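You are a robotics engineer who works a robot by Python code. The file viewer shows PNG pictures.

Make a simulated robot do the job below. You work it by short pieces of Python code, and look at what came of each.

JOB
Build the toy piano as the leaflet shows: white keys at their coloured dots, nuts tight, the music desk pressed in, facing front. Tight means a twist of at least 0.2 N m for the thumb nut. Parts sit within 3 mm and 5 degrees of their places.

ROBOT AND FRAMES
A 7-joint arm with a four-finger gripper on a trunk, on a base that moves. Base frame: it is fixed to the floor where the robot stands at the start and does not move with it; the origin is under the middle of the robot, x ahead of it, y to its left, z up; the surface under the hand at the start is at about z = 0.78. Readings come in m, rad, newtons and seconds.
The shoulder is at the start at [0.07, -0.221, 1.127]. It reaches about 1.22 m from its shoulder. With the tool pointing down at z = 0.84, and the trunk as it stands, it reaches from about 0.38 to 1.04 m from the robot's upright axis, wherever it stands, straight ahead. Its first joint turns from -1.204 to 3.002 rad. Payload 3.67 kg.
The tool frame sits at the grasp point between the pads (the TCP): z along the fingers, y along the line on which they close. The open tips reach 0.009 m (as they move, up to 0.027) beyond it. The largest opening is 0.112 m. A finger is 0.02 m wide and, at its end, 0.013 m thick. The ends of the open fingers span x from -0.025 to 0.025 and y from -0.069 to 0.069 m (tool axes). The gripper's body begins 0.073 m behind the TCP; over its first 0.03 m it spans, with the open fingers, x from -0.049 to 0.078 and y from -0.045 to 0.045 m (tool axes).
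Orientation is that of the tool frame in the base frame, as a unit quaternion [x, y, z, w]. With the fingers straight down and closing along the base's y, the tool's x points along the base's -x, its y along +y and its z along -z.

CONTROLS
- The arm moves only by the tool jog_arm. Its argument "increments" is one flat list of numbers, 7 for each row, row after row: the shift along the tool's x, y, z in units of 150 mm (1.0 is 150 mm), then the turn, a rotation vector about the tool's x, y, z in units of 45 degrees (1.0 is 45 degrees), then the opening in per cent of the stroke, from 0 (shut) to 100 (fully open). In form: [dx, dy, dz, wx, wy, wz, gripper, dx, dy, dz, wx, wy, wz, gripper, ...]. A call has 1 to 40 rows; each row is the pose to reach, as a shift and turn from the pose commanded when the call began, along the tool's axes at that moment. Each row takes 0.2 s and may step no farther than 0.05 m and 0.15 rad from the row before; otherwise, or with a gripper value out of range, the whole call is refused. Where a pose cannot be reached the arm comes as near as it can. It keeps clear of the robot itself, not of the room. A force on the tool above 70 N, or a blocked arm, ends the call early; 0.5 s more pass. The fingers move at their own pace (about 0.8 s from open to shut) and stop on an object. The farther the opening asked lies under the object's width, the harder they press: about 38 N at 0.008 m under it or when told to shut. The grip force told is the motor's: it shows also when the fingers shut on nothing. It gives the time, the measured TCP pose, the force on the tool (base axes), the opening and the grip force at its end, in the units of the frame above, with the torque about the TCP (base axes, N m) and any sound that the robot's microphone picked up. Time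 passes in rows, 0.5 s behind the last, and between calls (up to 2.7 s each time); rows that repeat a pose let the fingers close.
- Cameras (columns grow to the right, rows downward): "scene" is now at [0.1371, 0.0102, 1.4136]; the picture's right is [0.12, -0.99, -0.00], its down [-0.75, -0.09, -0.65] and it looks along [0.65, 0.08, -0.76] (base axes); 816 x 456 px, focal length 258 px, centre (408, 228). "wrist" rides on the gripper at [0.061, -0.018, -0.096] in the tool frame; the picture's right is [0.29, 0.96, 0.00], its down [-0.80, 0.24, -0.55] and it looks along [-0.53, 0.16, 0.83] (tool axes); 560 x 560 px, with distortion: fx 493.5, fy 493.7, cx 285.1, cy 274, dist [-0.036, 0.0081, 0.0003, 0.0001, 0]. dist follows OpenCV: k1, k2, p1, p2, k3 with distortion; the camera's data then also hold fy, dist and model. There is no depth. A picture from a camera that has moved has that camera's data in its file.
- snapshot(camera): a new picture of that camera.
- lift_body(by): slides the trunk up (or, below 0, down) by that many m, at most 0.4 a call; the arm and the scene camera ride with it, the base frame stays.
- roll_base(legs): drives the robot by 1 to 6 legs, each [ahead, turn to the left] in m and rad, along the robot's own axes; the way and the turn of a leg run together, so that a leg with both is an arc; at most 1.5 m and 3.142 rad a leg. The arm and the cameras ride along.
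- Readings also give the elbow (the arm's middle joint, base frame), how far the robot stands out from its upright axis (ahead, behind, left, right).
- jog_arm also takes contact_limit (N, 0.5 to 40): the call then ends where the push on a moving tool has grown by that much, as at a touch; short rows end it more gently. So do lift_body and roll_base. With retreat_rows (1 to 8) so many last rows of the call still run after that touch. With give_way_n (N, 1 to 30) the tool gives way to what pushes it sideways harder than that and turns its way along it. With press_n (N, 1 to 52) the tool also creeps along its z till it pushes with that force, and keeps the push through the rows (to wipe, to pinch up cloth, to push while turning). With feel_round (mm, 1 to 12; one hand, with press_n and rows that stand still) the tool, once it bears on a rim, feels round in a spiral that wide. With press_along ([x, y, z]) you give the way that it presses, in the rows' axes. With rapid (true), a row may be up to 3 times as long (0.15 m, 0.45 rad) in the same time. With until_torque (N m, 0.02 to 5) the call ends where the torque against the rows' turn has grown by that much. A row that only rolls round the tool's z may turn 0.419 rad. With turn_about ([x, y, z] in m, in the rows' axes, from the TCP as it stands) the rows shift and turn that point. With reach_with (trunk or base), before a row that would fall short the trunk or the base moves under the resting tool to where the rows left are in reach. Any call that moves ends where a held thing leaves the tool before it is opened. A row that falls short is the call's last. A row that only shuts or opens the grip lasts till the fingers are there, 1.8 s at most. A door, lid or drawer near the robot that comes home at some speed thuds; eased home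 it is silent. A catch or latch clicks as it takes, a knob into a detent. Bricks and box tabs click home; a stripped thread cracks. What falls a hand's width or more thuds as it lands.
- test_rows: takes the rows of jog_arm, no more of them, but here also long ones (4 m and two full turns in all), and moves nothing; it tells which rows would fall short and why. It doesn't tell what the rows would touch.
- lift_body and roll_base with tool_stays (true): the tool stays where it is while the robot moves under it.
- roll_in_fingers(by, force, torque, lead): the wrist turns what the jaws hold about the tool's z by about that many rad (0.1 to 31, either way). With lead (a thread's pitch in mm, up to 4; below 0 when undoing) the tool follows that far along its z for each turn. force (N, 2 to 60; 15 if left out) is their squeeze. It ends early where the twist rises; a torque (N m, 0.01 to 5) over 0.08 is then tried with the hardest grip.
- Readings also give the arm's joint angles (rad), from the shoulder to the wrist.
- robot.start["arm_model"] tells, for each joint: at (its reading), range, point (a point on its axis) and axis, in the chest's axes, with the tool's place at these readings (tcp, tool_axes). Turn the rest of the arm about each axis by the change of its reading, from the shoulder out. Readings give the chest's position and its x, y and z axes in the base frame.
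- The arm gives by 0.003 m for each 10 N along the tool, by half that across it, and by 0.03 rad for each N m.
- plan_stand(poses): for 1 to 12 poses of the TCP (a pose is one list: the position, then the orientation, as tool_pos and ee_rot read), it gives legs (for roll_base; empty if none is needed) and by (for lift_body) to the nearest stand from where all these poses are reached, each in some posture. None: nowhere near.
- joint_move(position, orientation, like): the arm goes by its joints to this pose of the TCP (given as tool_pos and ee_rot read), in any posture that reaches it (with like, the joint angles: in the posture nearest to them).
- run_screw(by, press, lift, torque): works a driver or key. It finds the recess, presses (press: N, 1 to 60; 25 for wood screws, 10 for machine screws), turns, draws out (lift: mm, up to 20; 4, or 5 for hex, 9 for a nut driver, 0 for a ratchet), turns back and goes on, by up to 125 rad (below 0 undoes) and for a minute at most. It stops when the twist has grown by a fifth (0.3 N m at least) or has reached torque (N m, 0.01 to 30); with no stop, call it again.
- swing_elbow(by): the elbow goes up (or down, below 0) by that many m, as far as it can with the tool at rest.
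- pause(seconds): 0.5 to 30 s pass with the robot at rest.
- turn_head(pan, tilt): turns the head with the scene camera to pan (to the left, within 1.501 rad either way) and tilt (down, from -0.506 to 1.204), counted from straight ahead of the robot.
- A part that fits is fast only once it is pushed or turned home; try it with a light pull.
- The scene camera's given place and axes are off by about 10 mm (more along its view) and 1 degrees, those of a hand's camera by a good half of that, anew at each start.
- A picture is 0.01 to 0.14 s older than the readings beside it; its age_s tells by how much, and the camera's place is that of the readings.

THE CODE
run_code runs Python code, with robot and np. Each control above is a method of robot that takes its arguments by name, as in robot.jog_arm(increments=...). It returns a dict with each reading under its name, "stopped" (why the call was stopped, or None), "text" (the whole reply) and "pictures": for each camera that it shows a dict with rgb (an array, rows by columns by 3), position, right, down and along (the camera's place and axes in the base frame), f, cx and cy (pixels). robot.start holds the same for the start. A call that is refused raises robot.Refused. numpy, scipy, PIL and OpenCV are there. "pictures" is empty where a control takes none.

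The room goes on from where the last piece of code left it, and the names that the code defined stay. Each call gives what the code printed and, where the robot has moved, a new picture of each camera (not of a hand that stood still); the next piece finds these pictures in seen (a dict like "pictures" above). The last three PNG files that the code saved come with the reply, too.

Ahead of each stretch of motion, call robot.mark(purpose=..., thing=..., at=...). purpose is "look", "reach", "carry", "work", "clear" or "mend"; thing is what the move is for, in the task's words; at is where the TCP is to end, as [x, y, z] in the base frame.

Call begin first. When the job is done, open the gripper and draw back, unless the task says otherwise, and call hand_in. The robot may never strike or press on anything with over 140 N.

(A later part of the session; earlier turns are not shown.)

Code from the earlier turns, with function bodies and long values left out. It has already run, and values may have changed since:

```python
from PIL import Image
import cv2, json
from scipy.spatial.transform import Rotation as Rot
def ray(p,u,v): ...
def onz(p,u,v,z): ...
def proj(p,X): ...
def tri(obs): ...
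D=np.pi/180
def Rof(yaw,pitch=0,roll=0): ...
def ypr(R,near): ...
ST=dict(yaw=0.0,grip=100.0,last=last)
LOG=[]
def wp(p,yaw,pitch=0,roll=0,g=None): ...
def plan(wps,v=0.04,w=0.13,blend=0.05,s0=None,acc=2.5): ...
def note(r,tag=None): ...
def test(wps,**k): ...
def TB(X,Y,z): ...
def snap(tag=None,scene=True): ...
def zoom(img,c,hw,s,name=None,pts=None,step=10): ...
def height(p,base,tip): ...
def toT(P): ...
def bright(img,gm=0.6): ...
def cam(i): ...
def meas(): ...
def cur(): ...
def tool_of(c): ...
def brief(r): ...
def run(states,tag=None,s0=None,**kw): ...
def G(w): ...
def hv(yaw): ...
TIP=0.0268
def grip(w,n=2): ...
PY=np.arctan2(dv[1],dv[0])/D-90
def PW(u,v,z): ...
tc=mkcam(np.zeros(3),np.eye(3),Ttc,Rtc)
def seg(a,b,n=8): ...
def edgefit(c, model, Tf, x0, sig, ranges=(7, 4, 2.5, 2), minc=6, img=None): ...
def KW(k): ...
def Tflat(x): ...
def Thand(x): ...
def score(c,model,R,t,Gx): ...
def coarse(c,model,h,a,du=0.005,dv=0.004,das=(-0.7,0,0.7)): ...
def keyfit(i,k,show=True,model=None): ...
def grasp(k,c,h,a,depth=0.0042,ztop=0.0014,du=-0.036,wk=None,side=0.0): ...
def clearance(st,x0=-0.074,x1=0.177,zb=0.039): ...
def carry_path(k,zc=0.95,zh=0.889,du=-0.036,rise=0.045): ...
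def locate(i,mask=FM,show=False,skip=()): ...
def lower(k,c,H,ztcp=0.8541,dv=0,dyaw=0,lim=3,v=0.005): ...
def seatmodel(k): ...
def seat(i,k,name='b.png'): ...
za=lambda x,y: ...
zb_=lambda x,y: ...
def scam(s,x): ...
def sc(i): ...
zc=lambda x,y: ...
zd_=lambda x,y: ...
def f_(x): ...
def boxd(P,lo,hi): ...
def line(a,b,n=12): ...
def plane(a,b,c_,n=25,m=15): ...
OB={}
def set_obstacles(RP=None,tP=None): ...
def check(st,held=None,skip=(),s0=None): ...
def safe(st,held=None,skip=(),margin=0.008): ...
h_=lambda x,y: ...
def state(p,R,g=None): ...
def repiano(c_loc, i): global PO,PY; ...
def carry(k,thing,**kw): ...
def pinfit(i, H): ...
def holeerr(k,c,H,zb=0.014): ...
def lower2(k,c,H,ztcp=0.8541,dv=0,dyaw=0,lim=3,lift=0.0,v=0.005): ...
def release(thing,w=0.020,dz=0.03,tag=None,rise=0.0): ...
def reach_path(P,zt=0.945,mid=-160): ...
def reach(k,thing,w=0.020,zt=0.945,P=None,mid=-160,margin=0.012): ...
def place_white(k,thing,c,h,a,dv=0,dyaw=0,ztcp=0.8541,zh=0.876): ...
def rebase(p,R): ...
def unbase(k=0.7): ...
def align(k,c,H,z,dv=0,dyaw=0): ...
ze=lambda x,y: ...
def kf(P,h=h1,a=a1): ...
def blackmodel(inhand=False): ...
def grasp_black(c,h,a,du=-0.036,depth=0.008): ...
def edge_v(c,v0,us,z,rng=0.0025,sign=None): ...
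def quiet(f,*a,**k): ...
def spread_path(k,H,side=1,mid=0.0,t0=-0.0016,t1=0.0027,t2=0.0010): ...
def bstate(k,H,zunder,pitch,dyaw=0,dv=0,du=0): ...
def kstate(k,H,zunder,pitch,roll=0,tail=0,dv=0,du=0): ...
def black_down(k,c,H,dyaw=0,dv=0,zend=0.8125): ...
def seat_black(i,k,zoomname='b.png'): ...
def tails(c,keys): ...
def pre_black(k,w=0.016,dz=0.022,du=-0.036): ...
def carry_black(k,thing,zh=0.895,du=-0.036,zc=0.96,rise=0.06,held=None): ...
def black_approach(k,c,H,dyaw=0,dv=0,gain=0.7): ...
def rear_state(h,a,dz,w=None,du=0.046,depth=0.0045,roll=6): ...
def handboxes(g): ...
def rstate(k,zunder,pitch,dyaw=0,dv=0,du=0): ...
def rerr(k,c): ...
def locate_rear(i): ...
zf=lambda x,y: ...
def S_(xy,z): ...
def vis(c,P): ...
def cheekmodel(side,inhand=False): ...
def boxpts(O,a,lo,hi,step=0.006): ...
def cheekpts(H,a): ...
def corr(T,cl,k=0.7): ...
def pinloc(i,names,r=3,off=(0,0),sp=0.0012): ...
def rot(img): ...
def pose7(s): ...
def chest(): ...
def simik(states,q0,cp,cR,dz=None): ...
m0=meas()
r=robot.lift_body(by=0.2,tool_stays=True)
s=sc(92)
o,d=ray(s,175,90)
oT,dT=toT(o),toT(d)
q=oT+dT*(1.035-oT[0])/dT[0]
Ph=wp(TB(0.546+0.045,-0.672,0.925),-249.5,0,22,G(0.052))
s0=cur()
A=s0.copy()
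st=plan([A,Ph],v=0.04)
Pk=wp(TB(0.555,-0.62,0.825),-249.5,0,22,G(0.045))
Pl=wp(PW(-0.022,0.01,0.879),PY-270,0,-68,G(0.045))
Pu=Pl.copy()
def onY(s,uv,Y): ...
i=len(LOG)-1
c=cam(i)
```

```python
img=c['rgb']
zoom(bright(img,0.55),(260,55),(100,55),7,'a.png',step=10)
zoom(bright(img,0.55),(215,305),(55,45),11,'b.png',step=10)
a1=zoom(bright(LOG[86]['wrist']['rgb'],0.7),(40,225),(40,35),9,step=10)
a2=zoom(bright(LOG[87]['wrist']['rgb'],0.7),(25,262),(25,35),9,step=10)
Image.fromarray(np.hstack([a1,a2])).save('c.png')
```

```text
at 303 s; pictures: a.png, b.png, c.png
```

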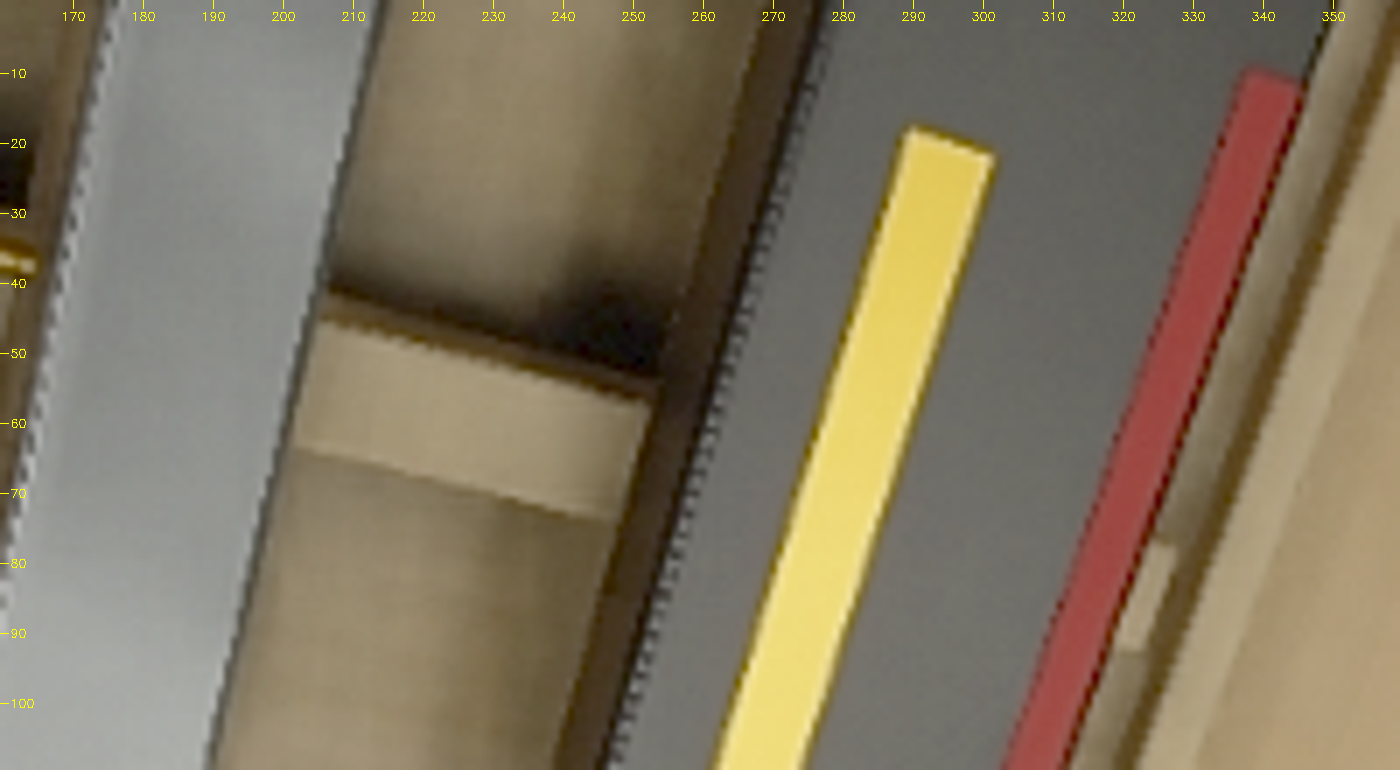

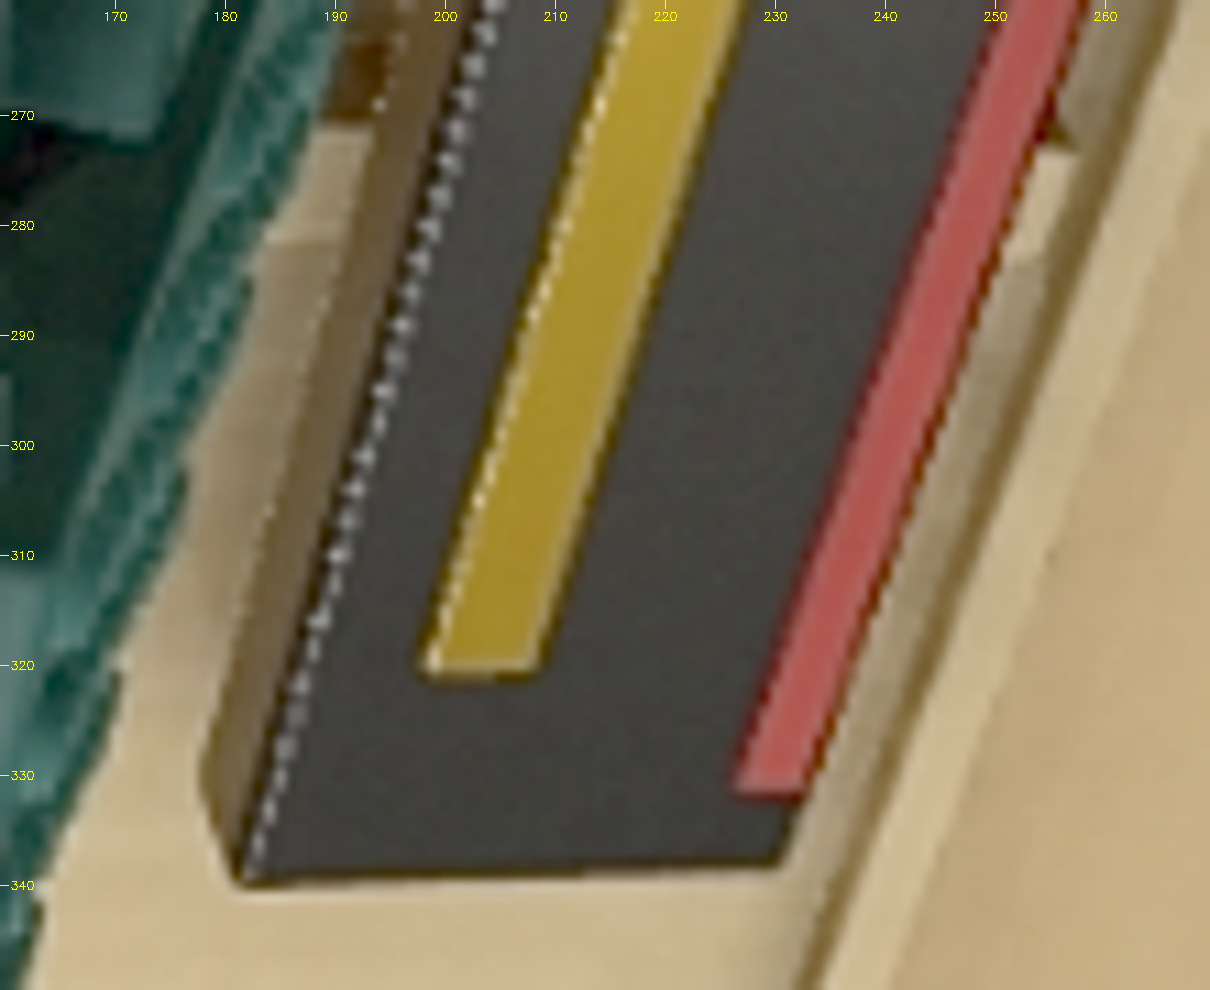

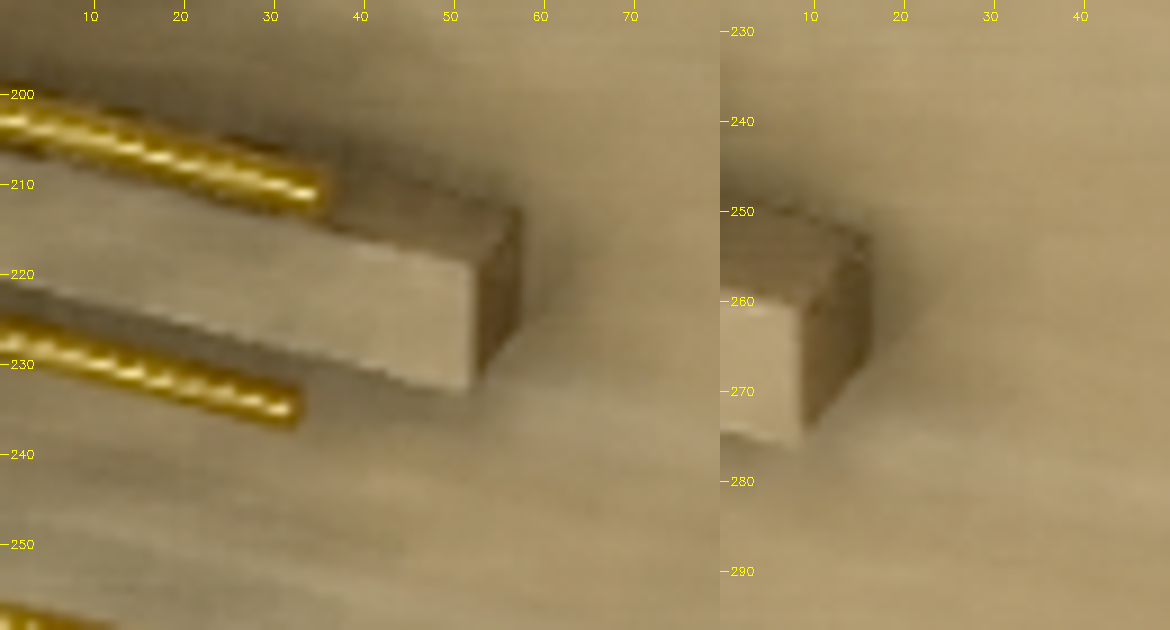

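```python
c86,c87=cam(86),cam(87)
for a_,b_ in[((52.5,218.8),(8.6,260.8)),((52,233),(8.7,276)),((57.6,212.5),(16.8,253))]:
    X,r_=tri([(c86,*a_),(c87,*b_)]);print('stick',toT(X).round(4),np.round(r_,1).tolist())
b=onz(c86,57.6,212.5,0.788);print('stick top by plumb',height(c86,b,(52.5,218.8))[2])
Q={'tl':(181.3,340),'bl':(230.6,338.5),'tl_back':(177.5,330),'g_l1':(197.7,321),'g_l2':(208.5,320.7),'g_r1':(289,17.2),'g_r2':(302,21.3),'f_l1':(226,331.8),'f_l2':(232.7,331.7),'f_r1':(337.2,8.8),'f_r2':(345.8,11.8),'top_r':(275.8,5),'bot_r':(348,5)}
for z in(0.804,0.806,0.808):
    W={k:toT(onz(c,*v,z)) for k,v in Q.items()}
    print(z,{k:(round(v[0]*1000,1),round(v[1]*1000,1)) for k,v in W.items()})
    print('  thickness',z-height(c,onz(c,*Q['tl'],z),Q['tl_back'])[2])
for z in(0.796,0.798): print('stick edge',z,toT(onz(c,247,74,z)),toT(onz(c,252.5,57,z)),toT(onz(c,193.3,271.3,z)))
for z in(0.806,0.808,0.81): print('bar',z,toT(onz(c,206.5,39,z)),toT(onz(c,189.5,108,z)),toT(onz(c,167.5,35,z)))
print(toT(c['position']))
```

```text
stick [ 0.6669 -0.6865  0.7964] [[-0.4, -0.3], [0.5, 0.4]]
stick [ 0.6665 -0.6947  0.796 ] [[-0.5, -0.4], [0.6, 0.5]]
stick [ 0.6666 -0.6875  0.7886] [[0.0, 0.0], [-0.1, -0.0]]
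stick top by plumb 0.794559213098919
0.804 {'tl': (np.float64(567.7), np.float64(-527.8)), 'bl': (np.float64(535.4), np.float64(-526.8)), 'tl_back': (np.float64(571.5), np.float64(-536.3)), 'g_l1': (np.float64(560.4), np.float64(-543.0)), 'g_l2': (np.float64(553.6), np.float64(-542.9)), 'g_r1': (np.float64(555.1), np.float64(-714.2)), 'g_r2': (np.float64(548.7), np.float64(-714.0)), 'f_l1': (np.float64(540.0), np.float64(-532.9)), 'f_l2': (np.float64(535.4), np.float64(-532.7)), 'f_r1': (np.float64(534.2), np.float64(-722.6)), 'f_r2': (np.float64(529.7), np.float64(-722.5)), 'top_r': (np.float64(562.3), np.float64(-717.3)), 'bot_r': (np.float64(529.7), np.float64(-725.2))}
  thickness 0.009046227352343728
0.806 {'tl': (np.float64(568.5), np.float64(-529.8)), 'bl': (np.float64(536.5), np.float64(-528.8)), 'tl_back': (np.float64(572.3), np.float64(-538.2)), 'g_l1': (np.float64(561.2), np.float64(-544.8)), 'g_l2': (np.float64(554.5), np.float64(-544.8)), 'g_r1': (np.float64(556.0), np.float64(-714.4)), 'g_r2': (np.float64(549.7), np.float64(-714.3)), 'f_l1': (np.float64(541.0), np.float64(-534.9)), 'f_l2': (np.float64(536.5), np.float64(-534.7)), 'f_r1': (np.float64(535.3), np.float64(-722.7)), 'f_r2': (np.float64(530.8), np.float64(-722.6)), 'top_r': (np.float64(563.1), np.float64(-717.5)), 'bot_r': (np.float64(530.9), np.float64(-725.4))}
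  thickness 0.008960228942661463
0.808 {'tl': (np.float64(569.3), np.float64(-531.8)), 'bl': (np.float64(537.6), np.float64(-530.8)), 'tl_back': (np.float64(573.0), np.float64(-540.1)), 'g_l1': (np.float64(562.1), np.float64(-546.7)), 'g_l2': (np.float64(555.5), np.float64(-546.6)), 'g_r1': (np.float64(556.9), np.float64(-714.6)), 'g_r2': (np.float64(550.7), np.float64(-714.5)), 'f_l1': (np.float64(542.1), np.float64(-536.8)), 'f_l2': (np.float64(537.6), np.float64(-536.6)), 'f_r1': (np.float64(536.4), np.float64(-722.9)), 'f_r2': (np.float64(532.0), np.float64(-722.7)), 'top_r': (np.float64(564.0), np.float64(-717.7)), 'bot_r': (np.float64(532.0), np.float64(-725.5))}
  thickness 0.008874230532979088
stick edge 0.796 [ 0.564  -0.6861  0.796 ] [ 0.5634 -0.6937  0.796 ] [ 0.5672 -0.5741  0.796 ]
stick edge 0.798 [ 0.5648 -0.6865  0.798 ] [ 0.5642 -0.6941  0.798 ] [ 0.5679 -0.5756  0.798 ]
bar 0.806 [ 0.5885 -0.6986  0.806 ] [ 0.5899 -0.6696  0.806 ] [ 0.6041 -0.6967  0.806 ]
bar 0.808 [ 0.5891 -0.6989  0.808 ] [ 0.5905 -0.6702  0.808 ] [ 0.6045 -0.6971  0.808 ]
bar 0.81 [ 0.5897 -0.6993  0.81  ] [ 0.5911 -0.6709  0.81  ] [ 0.605  -0.6975  0.81  ]
[ 0.6514 -0.7374  1.0144]
at 303 s; pictures: none, as the robot has not moved
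```

```python
def planeview(c,O,e1,e2,size,res,name,img=None,grid=5):
    H,W=int(size[0]/res),int(size[1]/res)
    aa=(np.arange(H)-H/2)*res;bb=(np.arange(W)-W/2)*res
    P=np.array(O)+aa[:,None,None]*np.array(e1)+bb[None,:,None]*np.array(e2)
    uv=proj(c,P.reshape(-1,3)).reshape(H,W,2).astype(np.float32)
    out=cv2.remap(c['rgb'] if img is None else img,uv[...,0],uv[...,1],cv2.INTER_CUBIC)
    for k in range(-500,501,grid):
        y=int(round(H/2+k/1000/res));x=int(round(W/2+k/1000/res))
        if 0<=y<H: cv2.line(out,(0,y),(8,y),(255,255,0),1);cv2.putText(out,str(k),(10,y+4),0,0.35,(255,255,0),1)
        if 0<=x<W: cv2.line(out,(x,0),(x,8),(255,255,0),1);cv2.putText(out,str(k),(x-10,20),0,0.35,(255,255,0),1)
    if name: Image.fromarray(out).save(name)
    return out
planeview(dict(tc,rgb=LOG[81]['wrist']['rgb']),(0.025,0,0),(0,0,1),(0,1,0),(0.10,0.11),0.0001,'a.png',img=bright(LOG[81]['wrist']['rgb'],0.6));
```

```text
at 303 s; pictures: a.png
```

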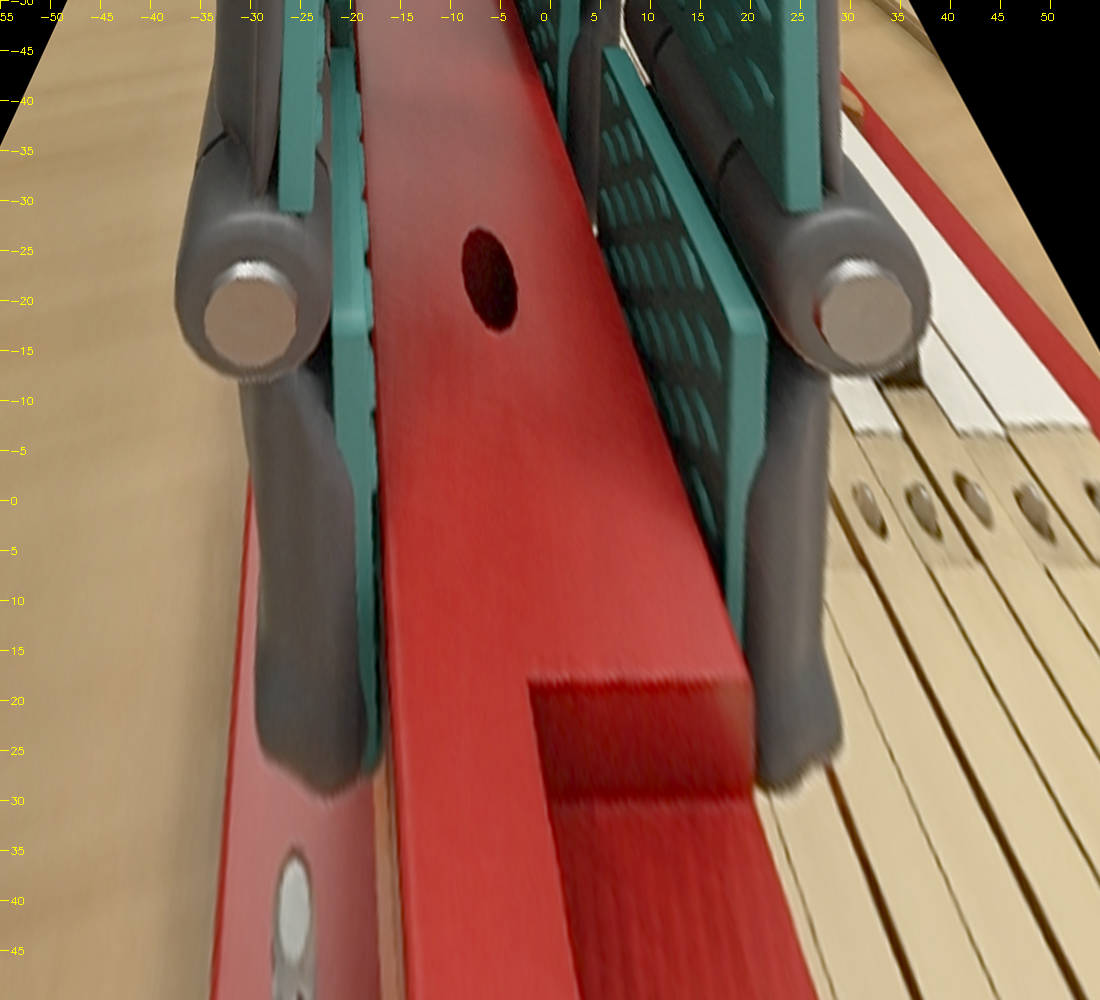

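```python
BL,BW,BT=0.101,0.016,0.00475   # half length, width, thickness
# board frame: x to its left end, y to its bottom (felt) edge, z out of the face
def boardmodel(x0=-0.085,x1=0.085,felt=True):
    zf=BT
    m=seg((max(x0,-0.083),-0.0096,zf+0.0004),(min(x1,0.083),-0.0096,zf+0.0004),14)+seg((max(x0,-0.083),-0.0030,zf+0.0004),(min(x1,0.083),-0.0030,zf+0.0004),14)
    m+=seg((0.085,-0.0085,zf+0.0004),(0.085,-0.004,zf+0.0004),4)
    m+=seg((BL,-0.014,zf),(BL,0.014,zf),8)
    m+=seg((x0,0.0112,zf+0.001),(x1,0.0112,zf+0.001),14)+seg((0.094,0.012,zf+0.001),(0.094,0.0148,zf+0.001),3)
    m+=seg((x0,-BW,-BT+0.0005),(x1,-BW,-BT+0.0005),12)
    if x0<-0.08: m+=seg((-0.085,-0.0085,zf+0.0004),(-0.085,-0.004,zf+0.0004),4)+seg((-0.094,0.012,zf+0.001),(-0.094,0.0148,zf+0.001),3)
    return m
B0=np.r_[TB(0.5492,-0.6293,0.8008),109.36]
x,inf=edgefit(c,boardmodel(),Tflat,B0,[0.002,0.002,0.0006,0.5],ranges=(4,3,2,2))
print(toT(x[:3]),x[3],{q:inf[q] for q in('n','N','med','bad','sd')});print(np.round(inf['rr'],1))
zoom(bright(c['rgb'],0.6),(265,175),(100,175),3.6,'a.png',pts=inf['uv'],step=20)
B93=x.copy();TH=17
def boardgrip(B,back=0.0,w=0.041):
    s=wp(B[:3],B[3]-360,0,TH,G(w));R=Rof(*s[3:6]);s[:3]=B[:3]-R@[0.011,0,TIP-0.0025+back];return s
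P=boardgrip(B93,0.024)
OB['chime']=boxpts(TB(0.5995,-0.63,0.808),109.0,(-0.115,-0.008,-0.012),(0.115,0.008,0),0.004)
st=plan([P],v=0.03);safe(st,margin=0.004)
Pl=wp(PW(-0.026,0.011,0.877),PY-270,0,TH-90,G(0.045));Pu=Pl.copy();Pu[2]=0.93
test([P,boardgrip(B93),Ph,Pu,Pl]);
```

```text
[ 0.5491 -0.6289  0.8001] 109.31052500096105 {'n': 76, 'N': 76, 'med': 0.1759581752647276, 'bad': 11, 'sd': array([0.0001, 0.0001, 0.0001, 0.0417])}
[ 1.7  1.7  1.7  1.7  1.5  1.5  1.4  1.1  1.1  0.7  0.7  0.6  0.4  0.4  0.1  0.1  0.1  0.  -0.1 -0.  -0.2 -0.1 -0.1 -0.  -0.  -0.1 -0.1 -0.   0.1 -0.  -0.
  0.2 -0.3 -0.1 -0.  -0.1 -0.1 -0.1 -0.  -0.   0.4 -0.3 -0.4 -0.4 -0.2 -0.2  0.2  0.2  0.2 -0.1 -0.  -0.  -0.  -0.1  0.3  0.3  0.5  0.1 -1.2 -0.2 -0.2 -0.2
 -0.2 -0.1 -0.3 -0.3 -1.4 -0.4 -0.5 -0.2 -0.1 -0.1 -0.2  0.2  0.1  0.1]
clearance {'wallR': 0.077, 'chime': 0.004}
21 every row is in reach
at 303 s; pictures: scene, wrist, a.png
```

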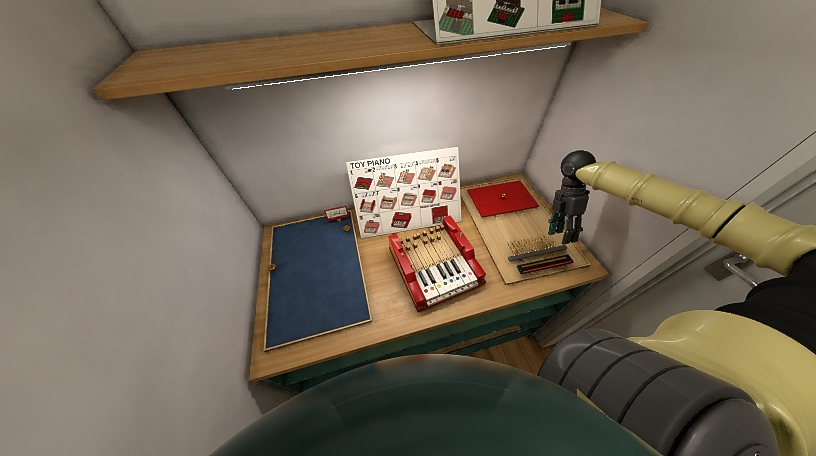

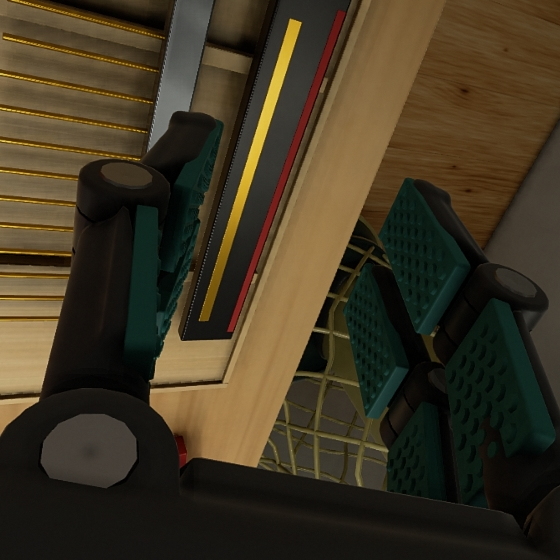

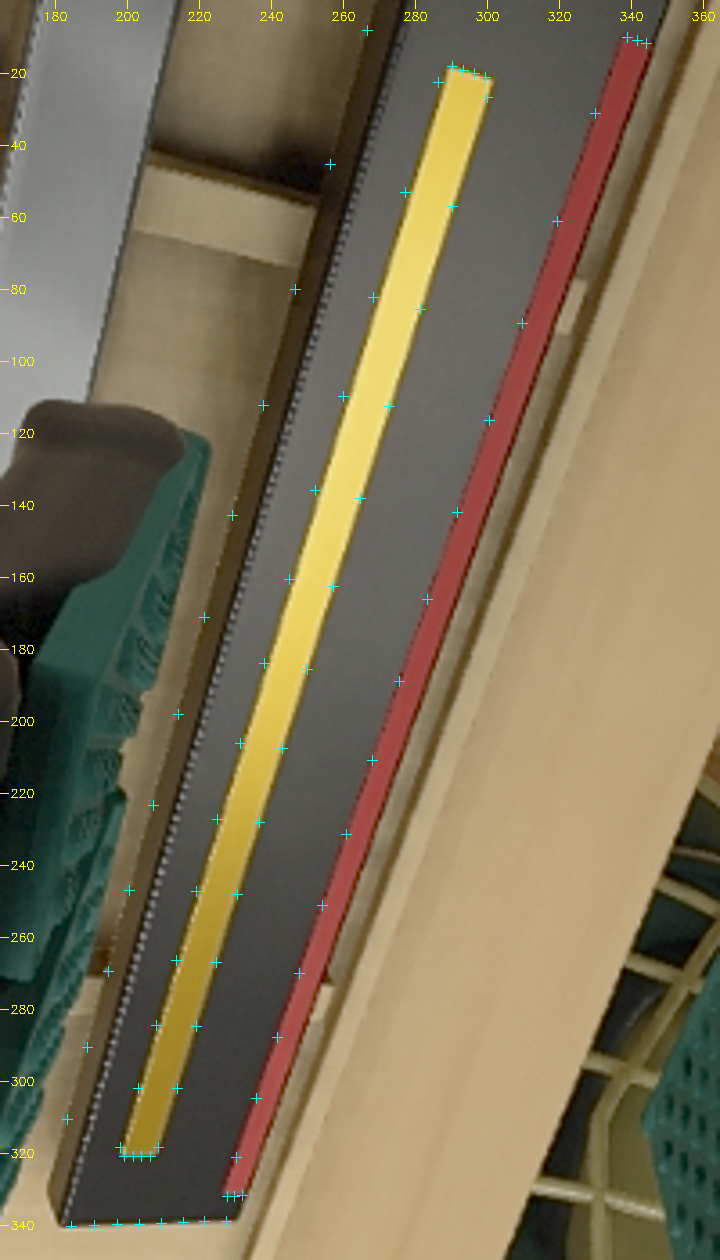

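```python
P=boardgrip(B93,0.030);P[:3]-=0.003*hv(19.3)
st=plan([P],v=0.03);safe(st,margin=0.006)
run(st);snap('board_pre');i=len(LOG)-1
c2=cam(i)
x,inf=edgefit(c2,boardmodel(-0.04,0.085),Tflat,B93,[0.002,0.002,0.0008,0.5],ranges=(5,3,2,2))
print(toT(x[:3]),x[3],{q:inf[q] for q in('n','N','med','bad','sd')});print(np.round(inf['rr'],1))
zoom(bright(c2['rgb'],0.6),(280,230),(200,230),3,'a.png',pts=inf['uv'],step=20);
```

```text
clearance {'wallR': 0.077, 'chime': 0.009}
t=305.7 pos=[ 0.7463 -0.3763  0.8519] ypr=[-250.38   -0.11   17.51] meas-cmd=[-0.2 -0.5 -0.1][ 0.3  -0.11  0.51] F=[0.3, -0.1, -0.2] M=[-0.01, 0.0, 0.01] w=0.0406 gf=0.0 q=[2.325, 1.78, 0.426, 1.826, 1.417, 1.511, 1.904] elb=[0.4399, -0.6107, 1.2361] chz=1.3253 stop=None
snap 94 board_pre
[ 0.5489 -0.6282  0.8001] 109.51799237821822 {'n': 66, 'N': 69, 'med': 0.20024891297194525, 'bad': 9, 'sd': array([0.0002, 0.0003, 0.0003, 0.0443])}
[ 1.6  1.7  1.7  1.7  1.7  1.5  1.3  1.3  1.1  1.   0.8  0.3  0.1  0.1  0.1 -0.1  0.1  0.1 -0.1 -0.2 -0.1 -0.1  0.  -0.2 -0.2 -0.   0.   0.  -0.   0.   0.
 -0.1 -0.1 -0.1 -0.2 -0.2 -0.2 -0.3 -0.2 -0.4  0.4 -0.5  0.2  0.2  0.3  0.1  0.  -0.1 -0.2 -0.2 -0.2  0.6  0.7  0.9 -0.5 -0.5 -0.5 -0.1  0.1  0.6 -0.3 -0.
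  0.2 -0.1 -0.3 -0.8]
at 306 s; pictures: scene, wrist, a.png
```

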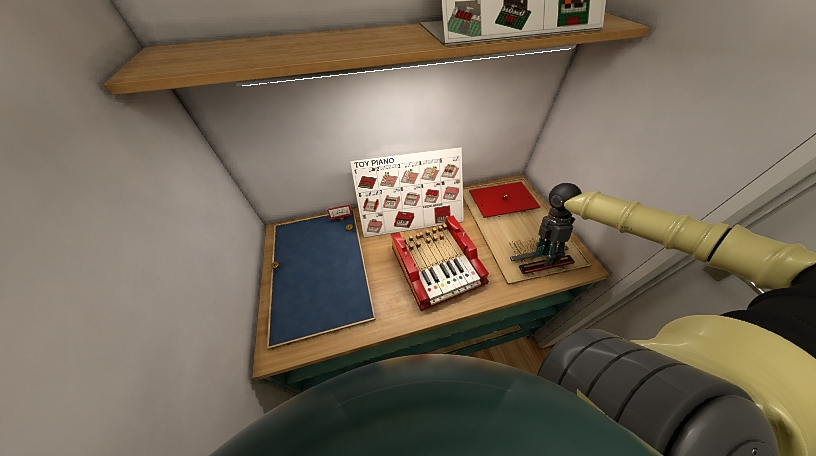

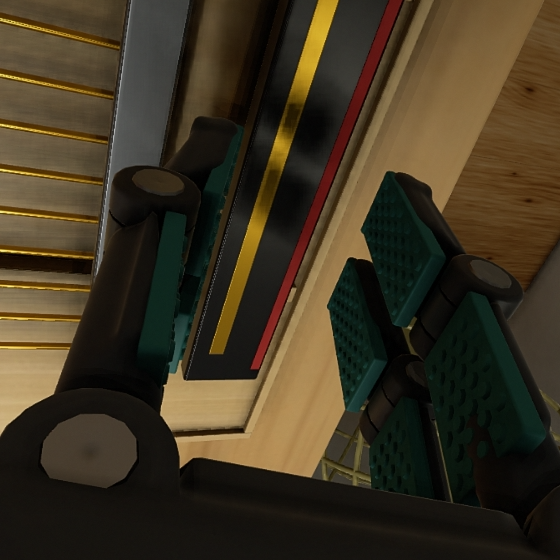

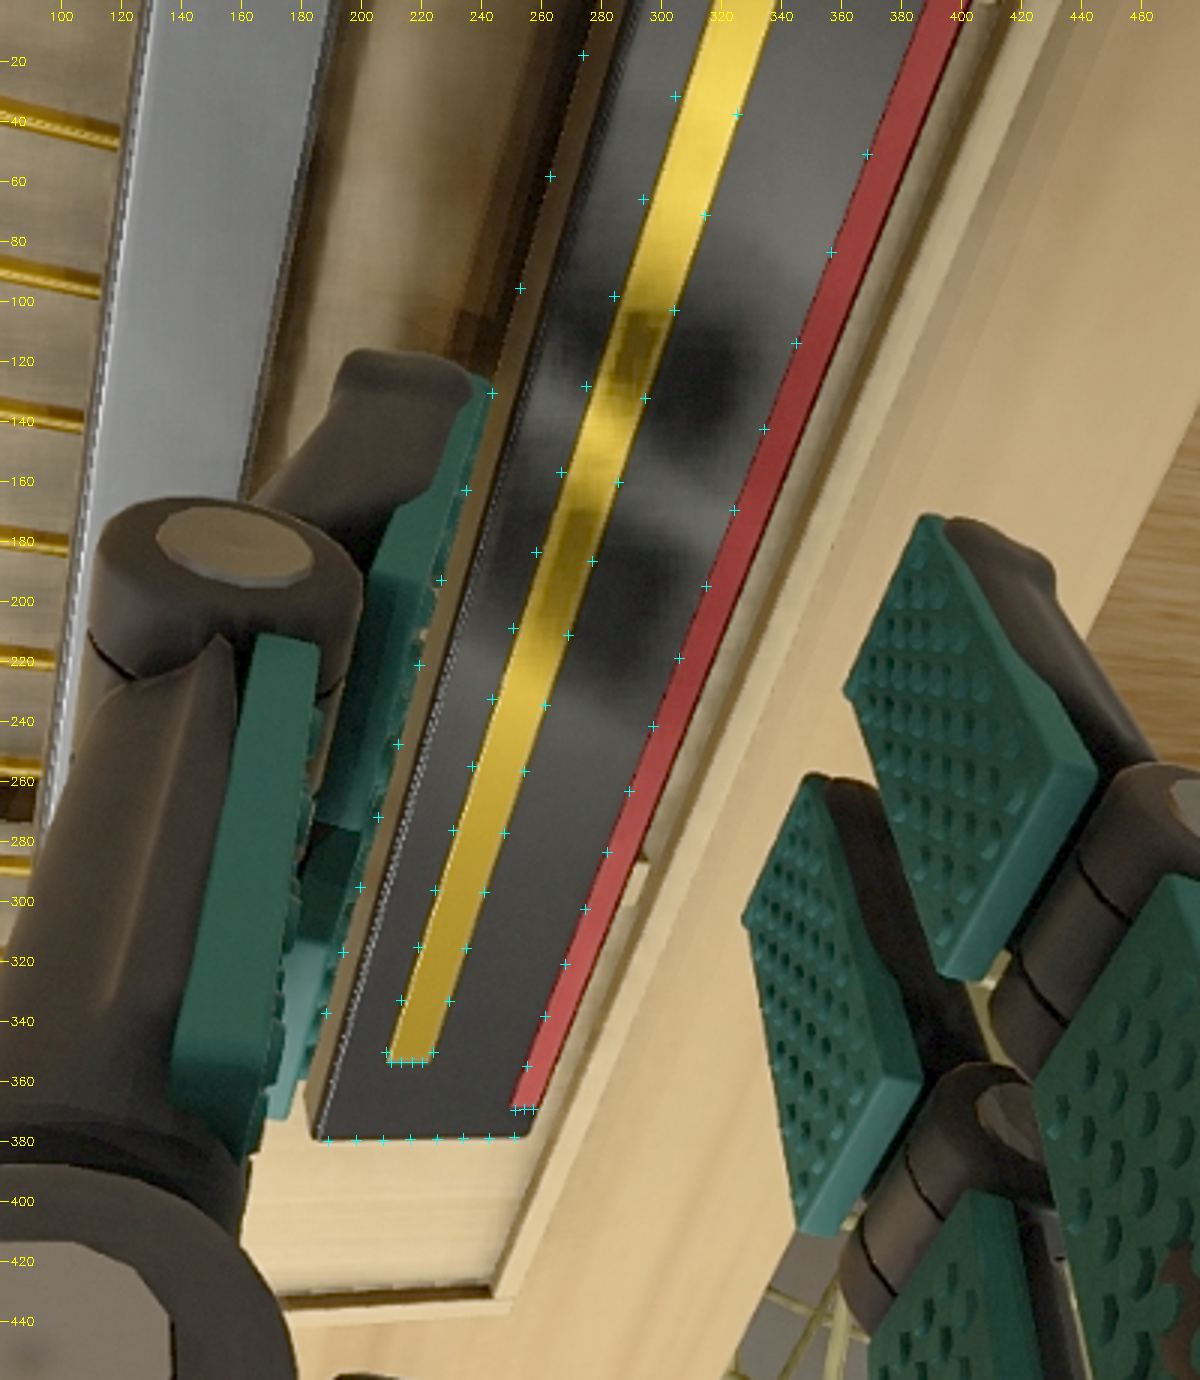

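```python
BT=0.0045
def boardmodel(x0=-0.085,x1=0.085,back=True):
    zf=BT
    m=seg((max(x0,-0.083),-0.0091,zf+0.0004),(min(x1,0.083),-0.0091,zf+0.0004),14)+seg((max(x0,-0.083),-0.0030,zf+0.0004),(min(x1,0.083),-0.0030,zf+0.0004),14)
    m+=seg((0.085,-0.008,zf+0.0004),(0.085,-0.004,zf+0.0004),4)
    m+=seg((BL,-0.014,zf),(BL,0.014,zf),8)
    m+=seg((x0,0.0112,zf+0.001),(x1,0.0112,zf+0.001),14)+seg((0.094,0.012,zf+0.001),(0.094,0.0148,zf+0.001),3)
    if back: m+=seg((x0,-BW,-BT+0.0003),(x1,-BW,-BT+0.0003),12)
    if x0<-0.08: m+=seg((-0.085,-0.008,zf+0.0004),(-0.085,-0.004,zf+0.0004),4)+seg((-0.094,0.012,zf+0.001),(-0.094,0.0148,zf+0.001),3)
    return m
x,inf=edgefit(c2,boardmodel(-0.04,0.085),Tflat,np.r_[B93[:2],0.8004,B93[3]],[0.002,0.002,0.0003,0.5],ranges=(4,3,2,2))
print(toT(x[:3]),x[3],{q:inf[q] for q in('n','N','med','bad','sd')})
B94=x.copy()
T=boardgrip(B94);P=corr(T,c2,0.6)
M=P.copy();M[:3]-=0.015*Rof(*P[3:6])[:,2]
st=plan([M,P],v=0.008,blend=0.003,acc=1.5)
r=run(st,contact_limit=5);snap('board_at');i=len(LOG)-1
c3=cam(i)
x,inf=edgefit(c3,boardmodel(-0.03,0.085,False),Tflat,B94,[0.002,0.002,0.0003,0.5],ranges=(5,3,2,2))
p,R=tool_of(c3);print(toT(x[:3]),x[3],{q:inf[q] for q in('n','N','med','bad')},'centre in tool',(x[:3]-p)@R,ypr(R,cur()[3])/D)
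zoom(bright(c3['rgb'],0.6),(280,240),(200,240),2.8,'a.png',pts=inf['uv'],step=20);
```

```text
[ 0.5489 -0.6284  0.8005] 109.45667645696122 {'n': 69, 'N': 69, 'med': 0.14756954863906524, 'bad': 4, 'sd': array([0.0002, 0.0002, 0.0002, 0.0392])}
delta [ -5.   -1.  -27.8] [-0.15  0.06 -0.29]
t=308.2 pos=[ 0.7395 -0.3768  0.825 ] ypr=[-251.07   -0.07   16.91] meas-cmd=[-2.  -0.1  0.8][-0.22 -0.13  0.2 ] F=[0.0, 0.0, 0.7] M=[-0.03, 0.03, -0.04] w=0.0406 gf=0.0 q=[2.328, 1.765, 0.363, 1.826, 1.408, 1.443, 1.932] elb=[0.4447, -0.6084, 1.2418] chz=1.3256 stop=None
snap 95 board_at
[ 0.5486 -0.6281  0.7989] 109.26987798633904 {'n': 57, 'N': 57, 'med': 0.13580809871836533, 'bad': 3} centre in tool [ 0.0117 -0.0011  0.0266] [-250.9578   -0.1024   16.897 ]
at 308 s; pictures: scene, wrist, a.png
```

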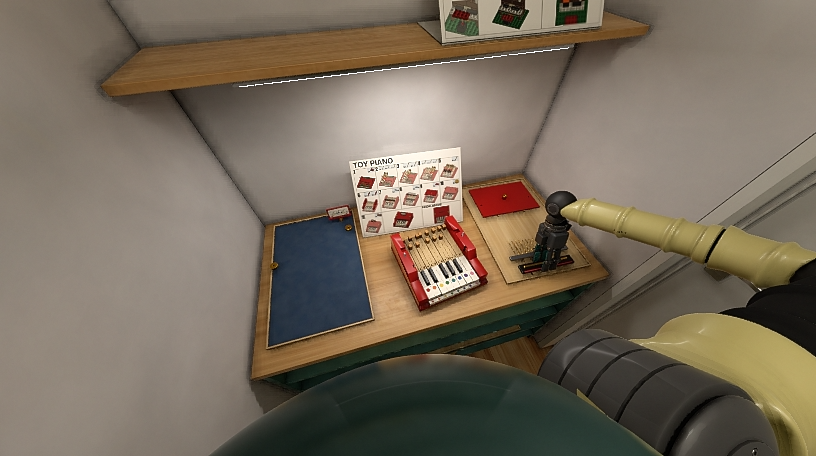

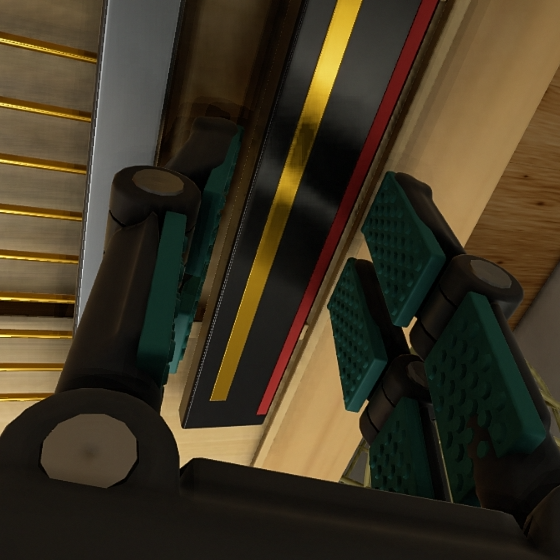

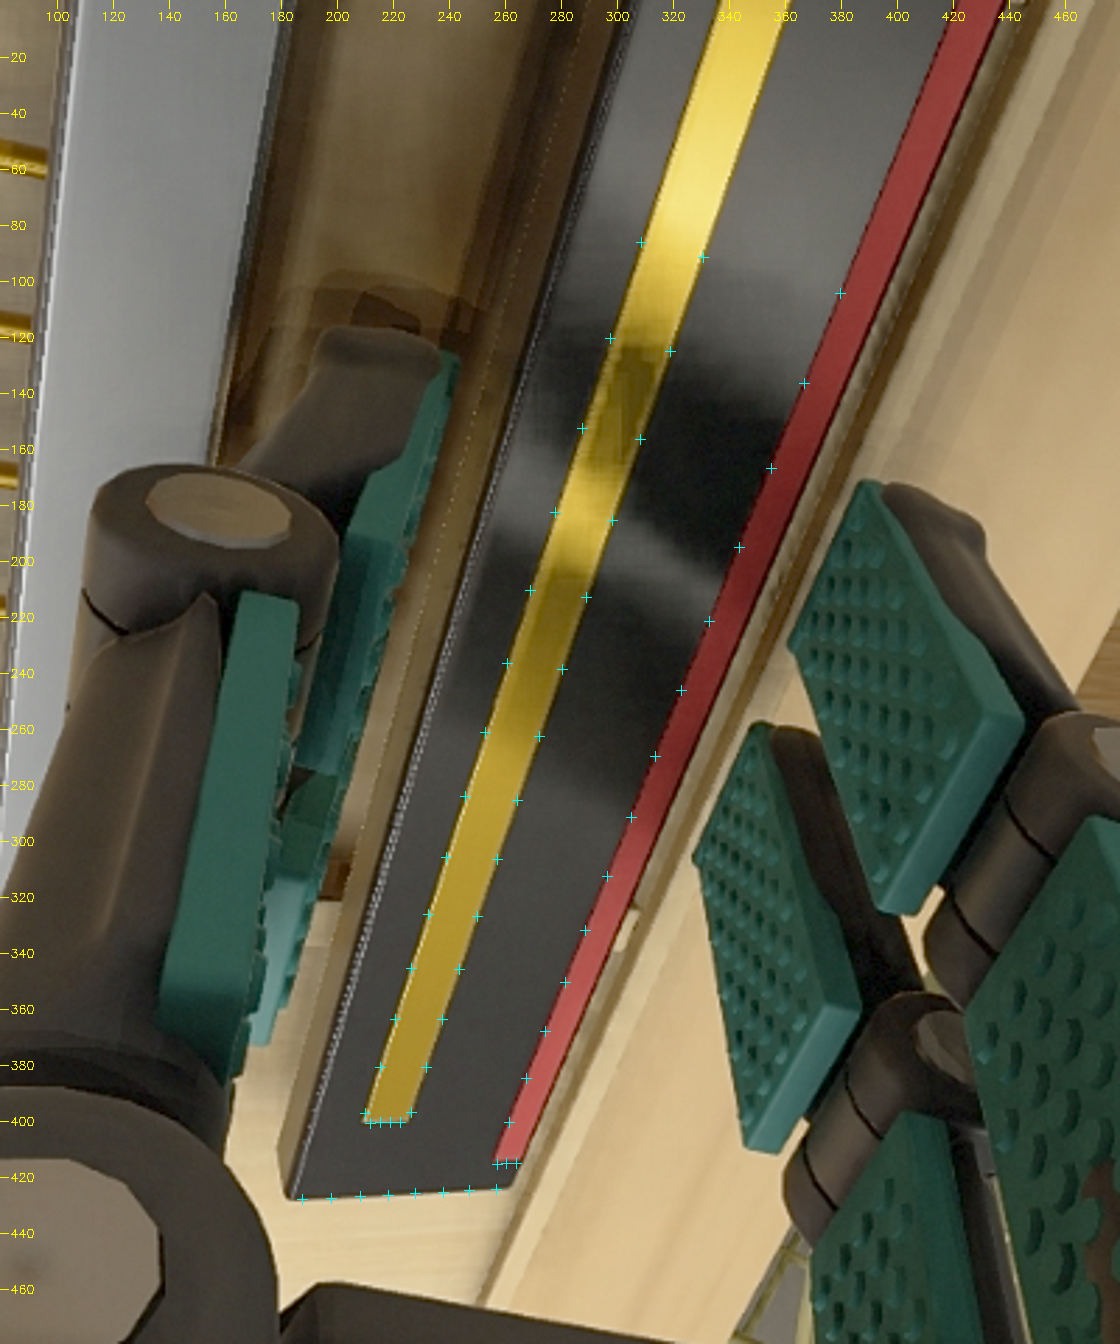

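```python
TH=14.5
B95=np.r_[x[:2],0.7996,109.35]
T=wp(B95[:3],B95[3]-360,0,TH,G(0.041));R=Rof(*T[3:6]);T[:3]=B95[:3]-R@[0.0115,0,0.0232]
P=corr(T,c3,1.0);P[3]-=0.1*D
Pl=wp(PW(-0.026,0.011,0.875),PY-270,0,TH-90,G(0.045));Pu=Pl.copy();Pu[2]=0.93
t=test([P,Ph,Pu,Pl])
assert 'every row' in t['text']
r=run(plan([P],v=0.002,w=0.02,acc=1.0),contact_limit=4);snap('board_at2');i=len(LOG)-1
c3=cam(i)
x,inf=edgefit(c3,boardmodel(-0.03,0.085,False),Tflat,B94,[0.002,0.002,0.0003,0.5],ranges=(5,3,2,2))
p,R=tool_of(c3);print(toT(x[:3]),x[3],{q:inf[q] for q in('n','N','med','bad')},'centre in tool',(x[:3]-p)@R,(B94[:3]-p)@R,ypr(R,cur()[3])/D)
zoom(bright(c3['rgb'],0.6),(280,240),(200,240),2.8,'a.png',pts=inf['uv'],step=20);
```

```text
delta [-0.8 -0.5 -2.6] [ 0.31  0.1  -2.4 ]
19 every row is in reach
t=309.2 pos=[ 0.7383 -0.3762  0.8225] ypr=[-250.49    0.28   14.55] meas-cmd=[-2.4  1.   1. ][0.14 0.11 0.24] F=[0.2, -0.9, -0.7] M=[0.02, -0.02, -0.01] w=0.0406 gf=0.0 q=[2.314, 1.799, 0.393, 1.838, 1.375, 1.426, 1.913] elb=[0.4289, -0.6116, 1.2283] chz=1.3255 stop=None
snap 96 board_at2
[ 0.5486 -0.6276  0.8005] 109.32922190912404 {'n': 57, 'N': 57, 'med': 0.19119501667656244, 'bad': 5} centre in tool [0.0125 0.0001 0.0232] [ 0.0133 -0.0002  0.023 ] [-250.4027    0.2415   14.5637]
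at 309 s; pictures: scene, wrist, a.png
```

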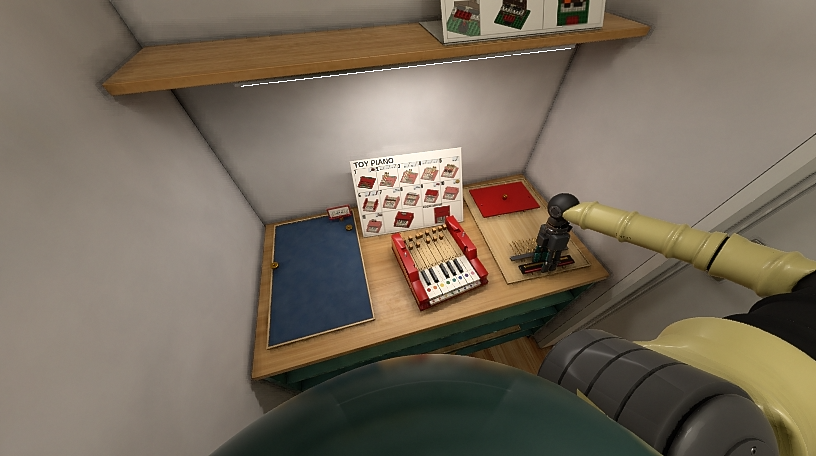

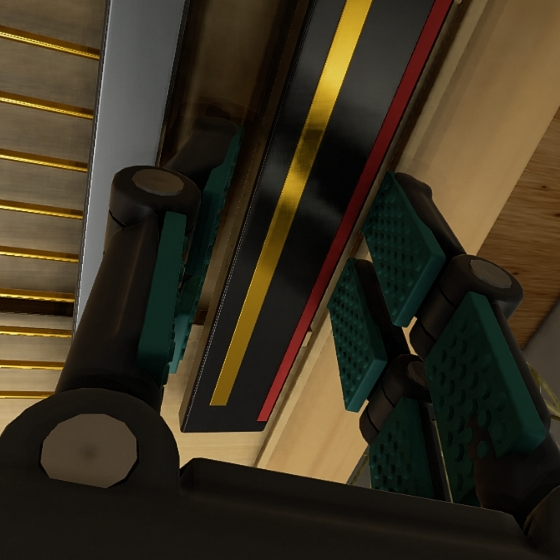

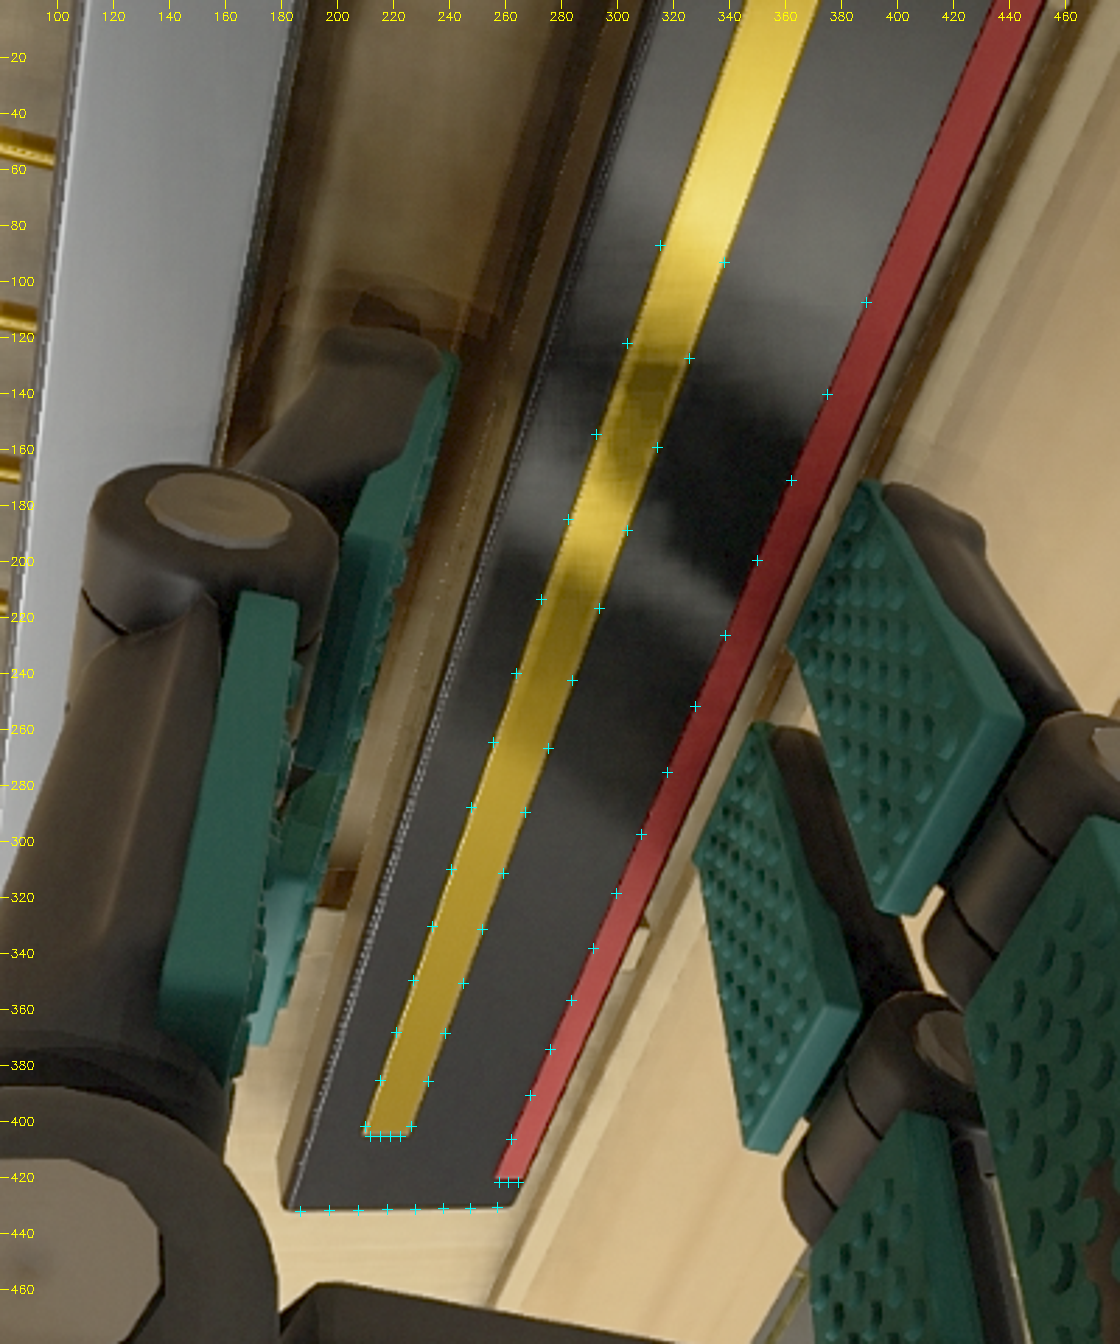

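```python
def Tboard(x): # centre in the tool frame; tilt about the long axis, turn about the closing axis, turn about tool z (deg)
    return Rot.from_euler('zyx',[x[5]*D,x[4]*D,0]).as_matrix()@Rot.from_euler('x',x[3]*D).as_matrix()@np.diag([-1.,1,-1]),x[:3]
Rb=R.T@Tflat(x)[0];print(Rb.round(3),Tboard([0,0,0,14.5,0,0])[0].round(3))
def bfit(i,x0,sig=(0.001,0.0005,0.001,2,0.3,0.2),name='a.png',rg=(5,3,2,2)):
    ch=dict(tc,rgb=LOG[i]['wrist']['rgb'])
    x,inf=edgefit(ch,boardmodel(-0.04,0.085,False),Tboard,np.array(x0,float),sig,ranges=rg)
    print('in hand',x.round(4),{q:inf[q] for q in('n','N','med','bad','sd')})
    if name: zoom(bright(ch['rgb'],0.6),(280,240),(200,240),2.8,name,pts=inf['uv'],step=20)
    return x
sg=np.sign(Rb[2,1])
XB0=bfit(96,[0.0125,0,0.0232,14.5*sg,0,0],sig=(0.0003,0.0005,0.0003,0.2,0.3,0.3),name=None)
grip(0.028,2);snap('board_grip')
XB=bfit(len(LOG)-1,XB0)
```

```text
[[-1.    -0.005 -0.004]
 [-0.006  0.968  0.251]
 [ 0.003  0.251 -0.968]] [[-1.     0.     0.   ]
 [ 0.     0.968  0.25 ]
 [ 0.     0.25  -0.968]]
in hand [ 0.0127  0.0002  0.0236 14.6084 -0.2156  0.383 ] {'n': 57, 'N': 57, 'med': 0.1059125430444642, 'bad': 6, 'sd': array([0.0003, 0.0001, 0.0003, 0.1831, 0.1897, 0.0554])}
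t=310.1 pos=[ 0.7391 -0.377   0.8228] ypr=[-250.33    0.3    14.55] meas-cmd=[-1.6  0.2  1.3][0.3  0.13 0.24] F=[0.0, -0.3, 1.0] M=[-0.06, -0.06, 0.04] w=0.0349 gf=22.2 q=[2.314, 1.799, 0.391, 1.834, 1.377, 1.426, 1.909] elb=[0.4289, -0.6116, 1.2283] chz=1.3251 stop=None
   > mean force: [-0.02, -0.03, 0.33]
snap 97 board_grip
in hand [ 0.0123 -0.0001  0.0236 15.1059 -0.3283  0.3155] {'n': 57, 'N': 57, 'med': 0.1802940898807615, 'bad': 0, 'sd': array([0.0006, 0.0001, 0.0004, 0.3625, 0.1985, 0.0584])}
at 310 s; pictures: scene, wrist, a.png
```

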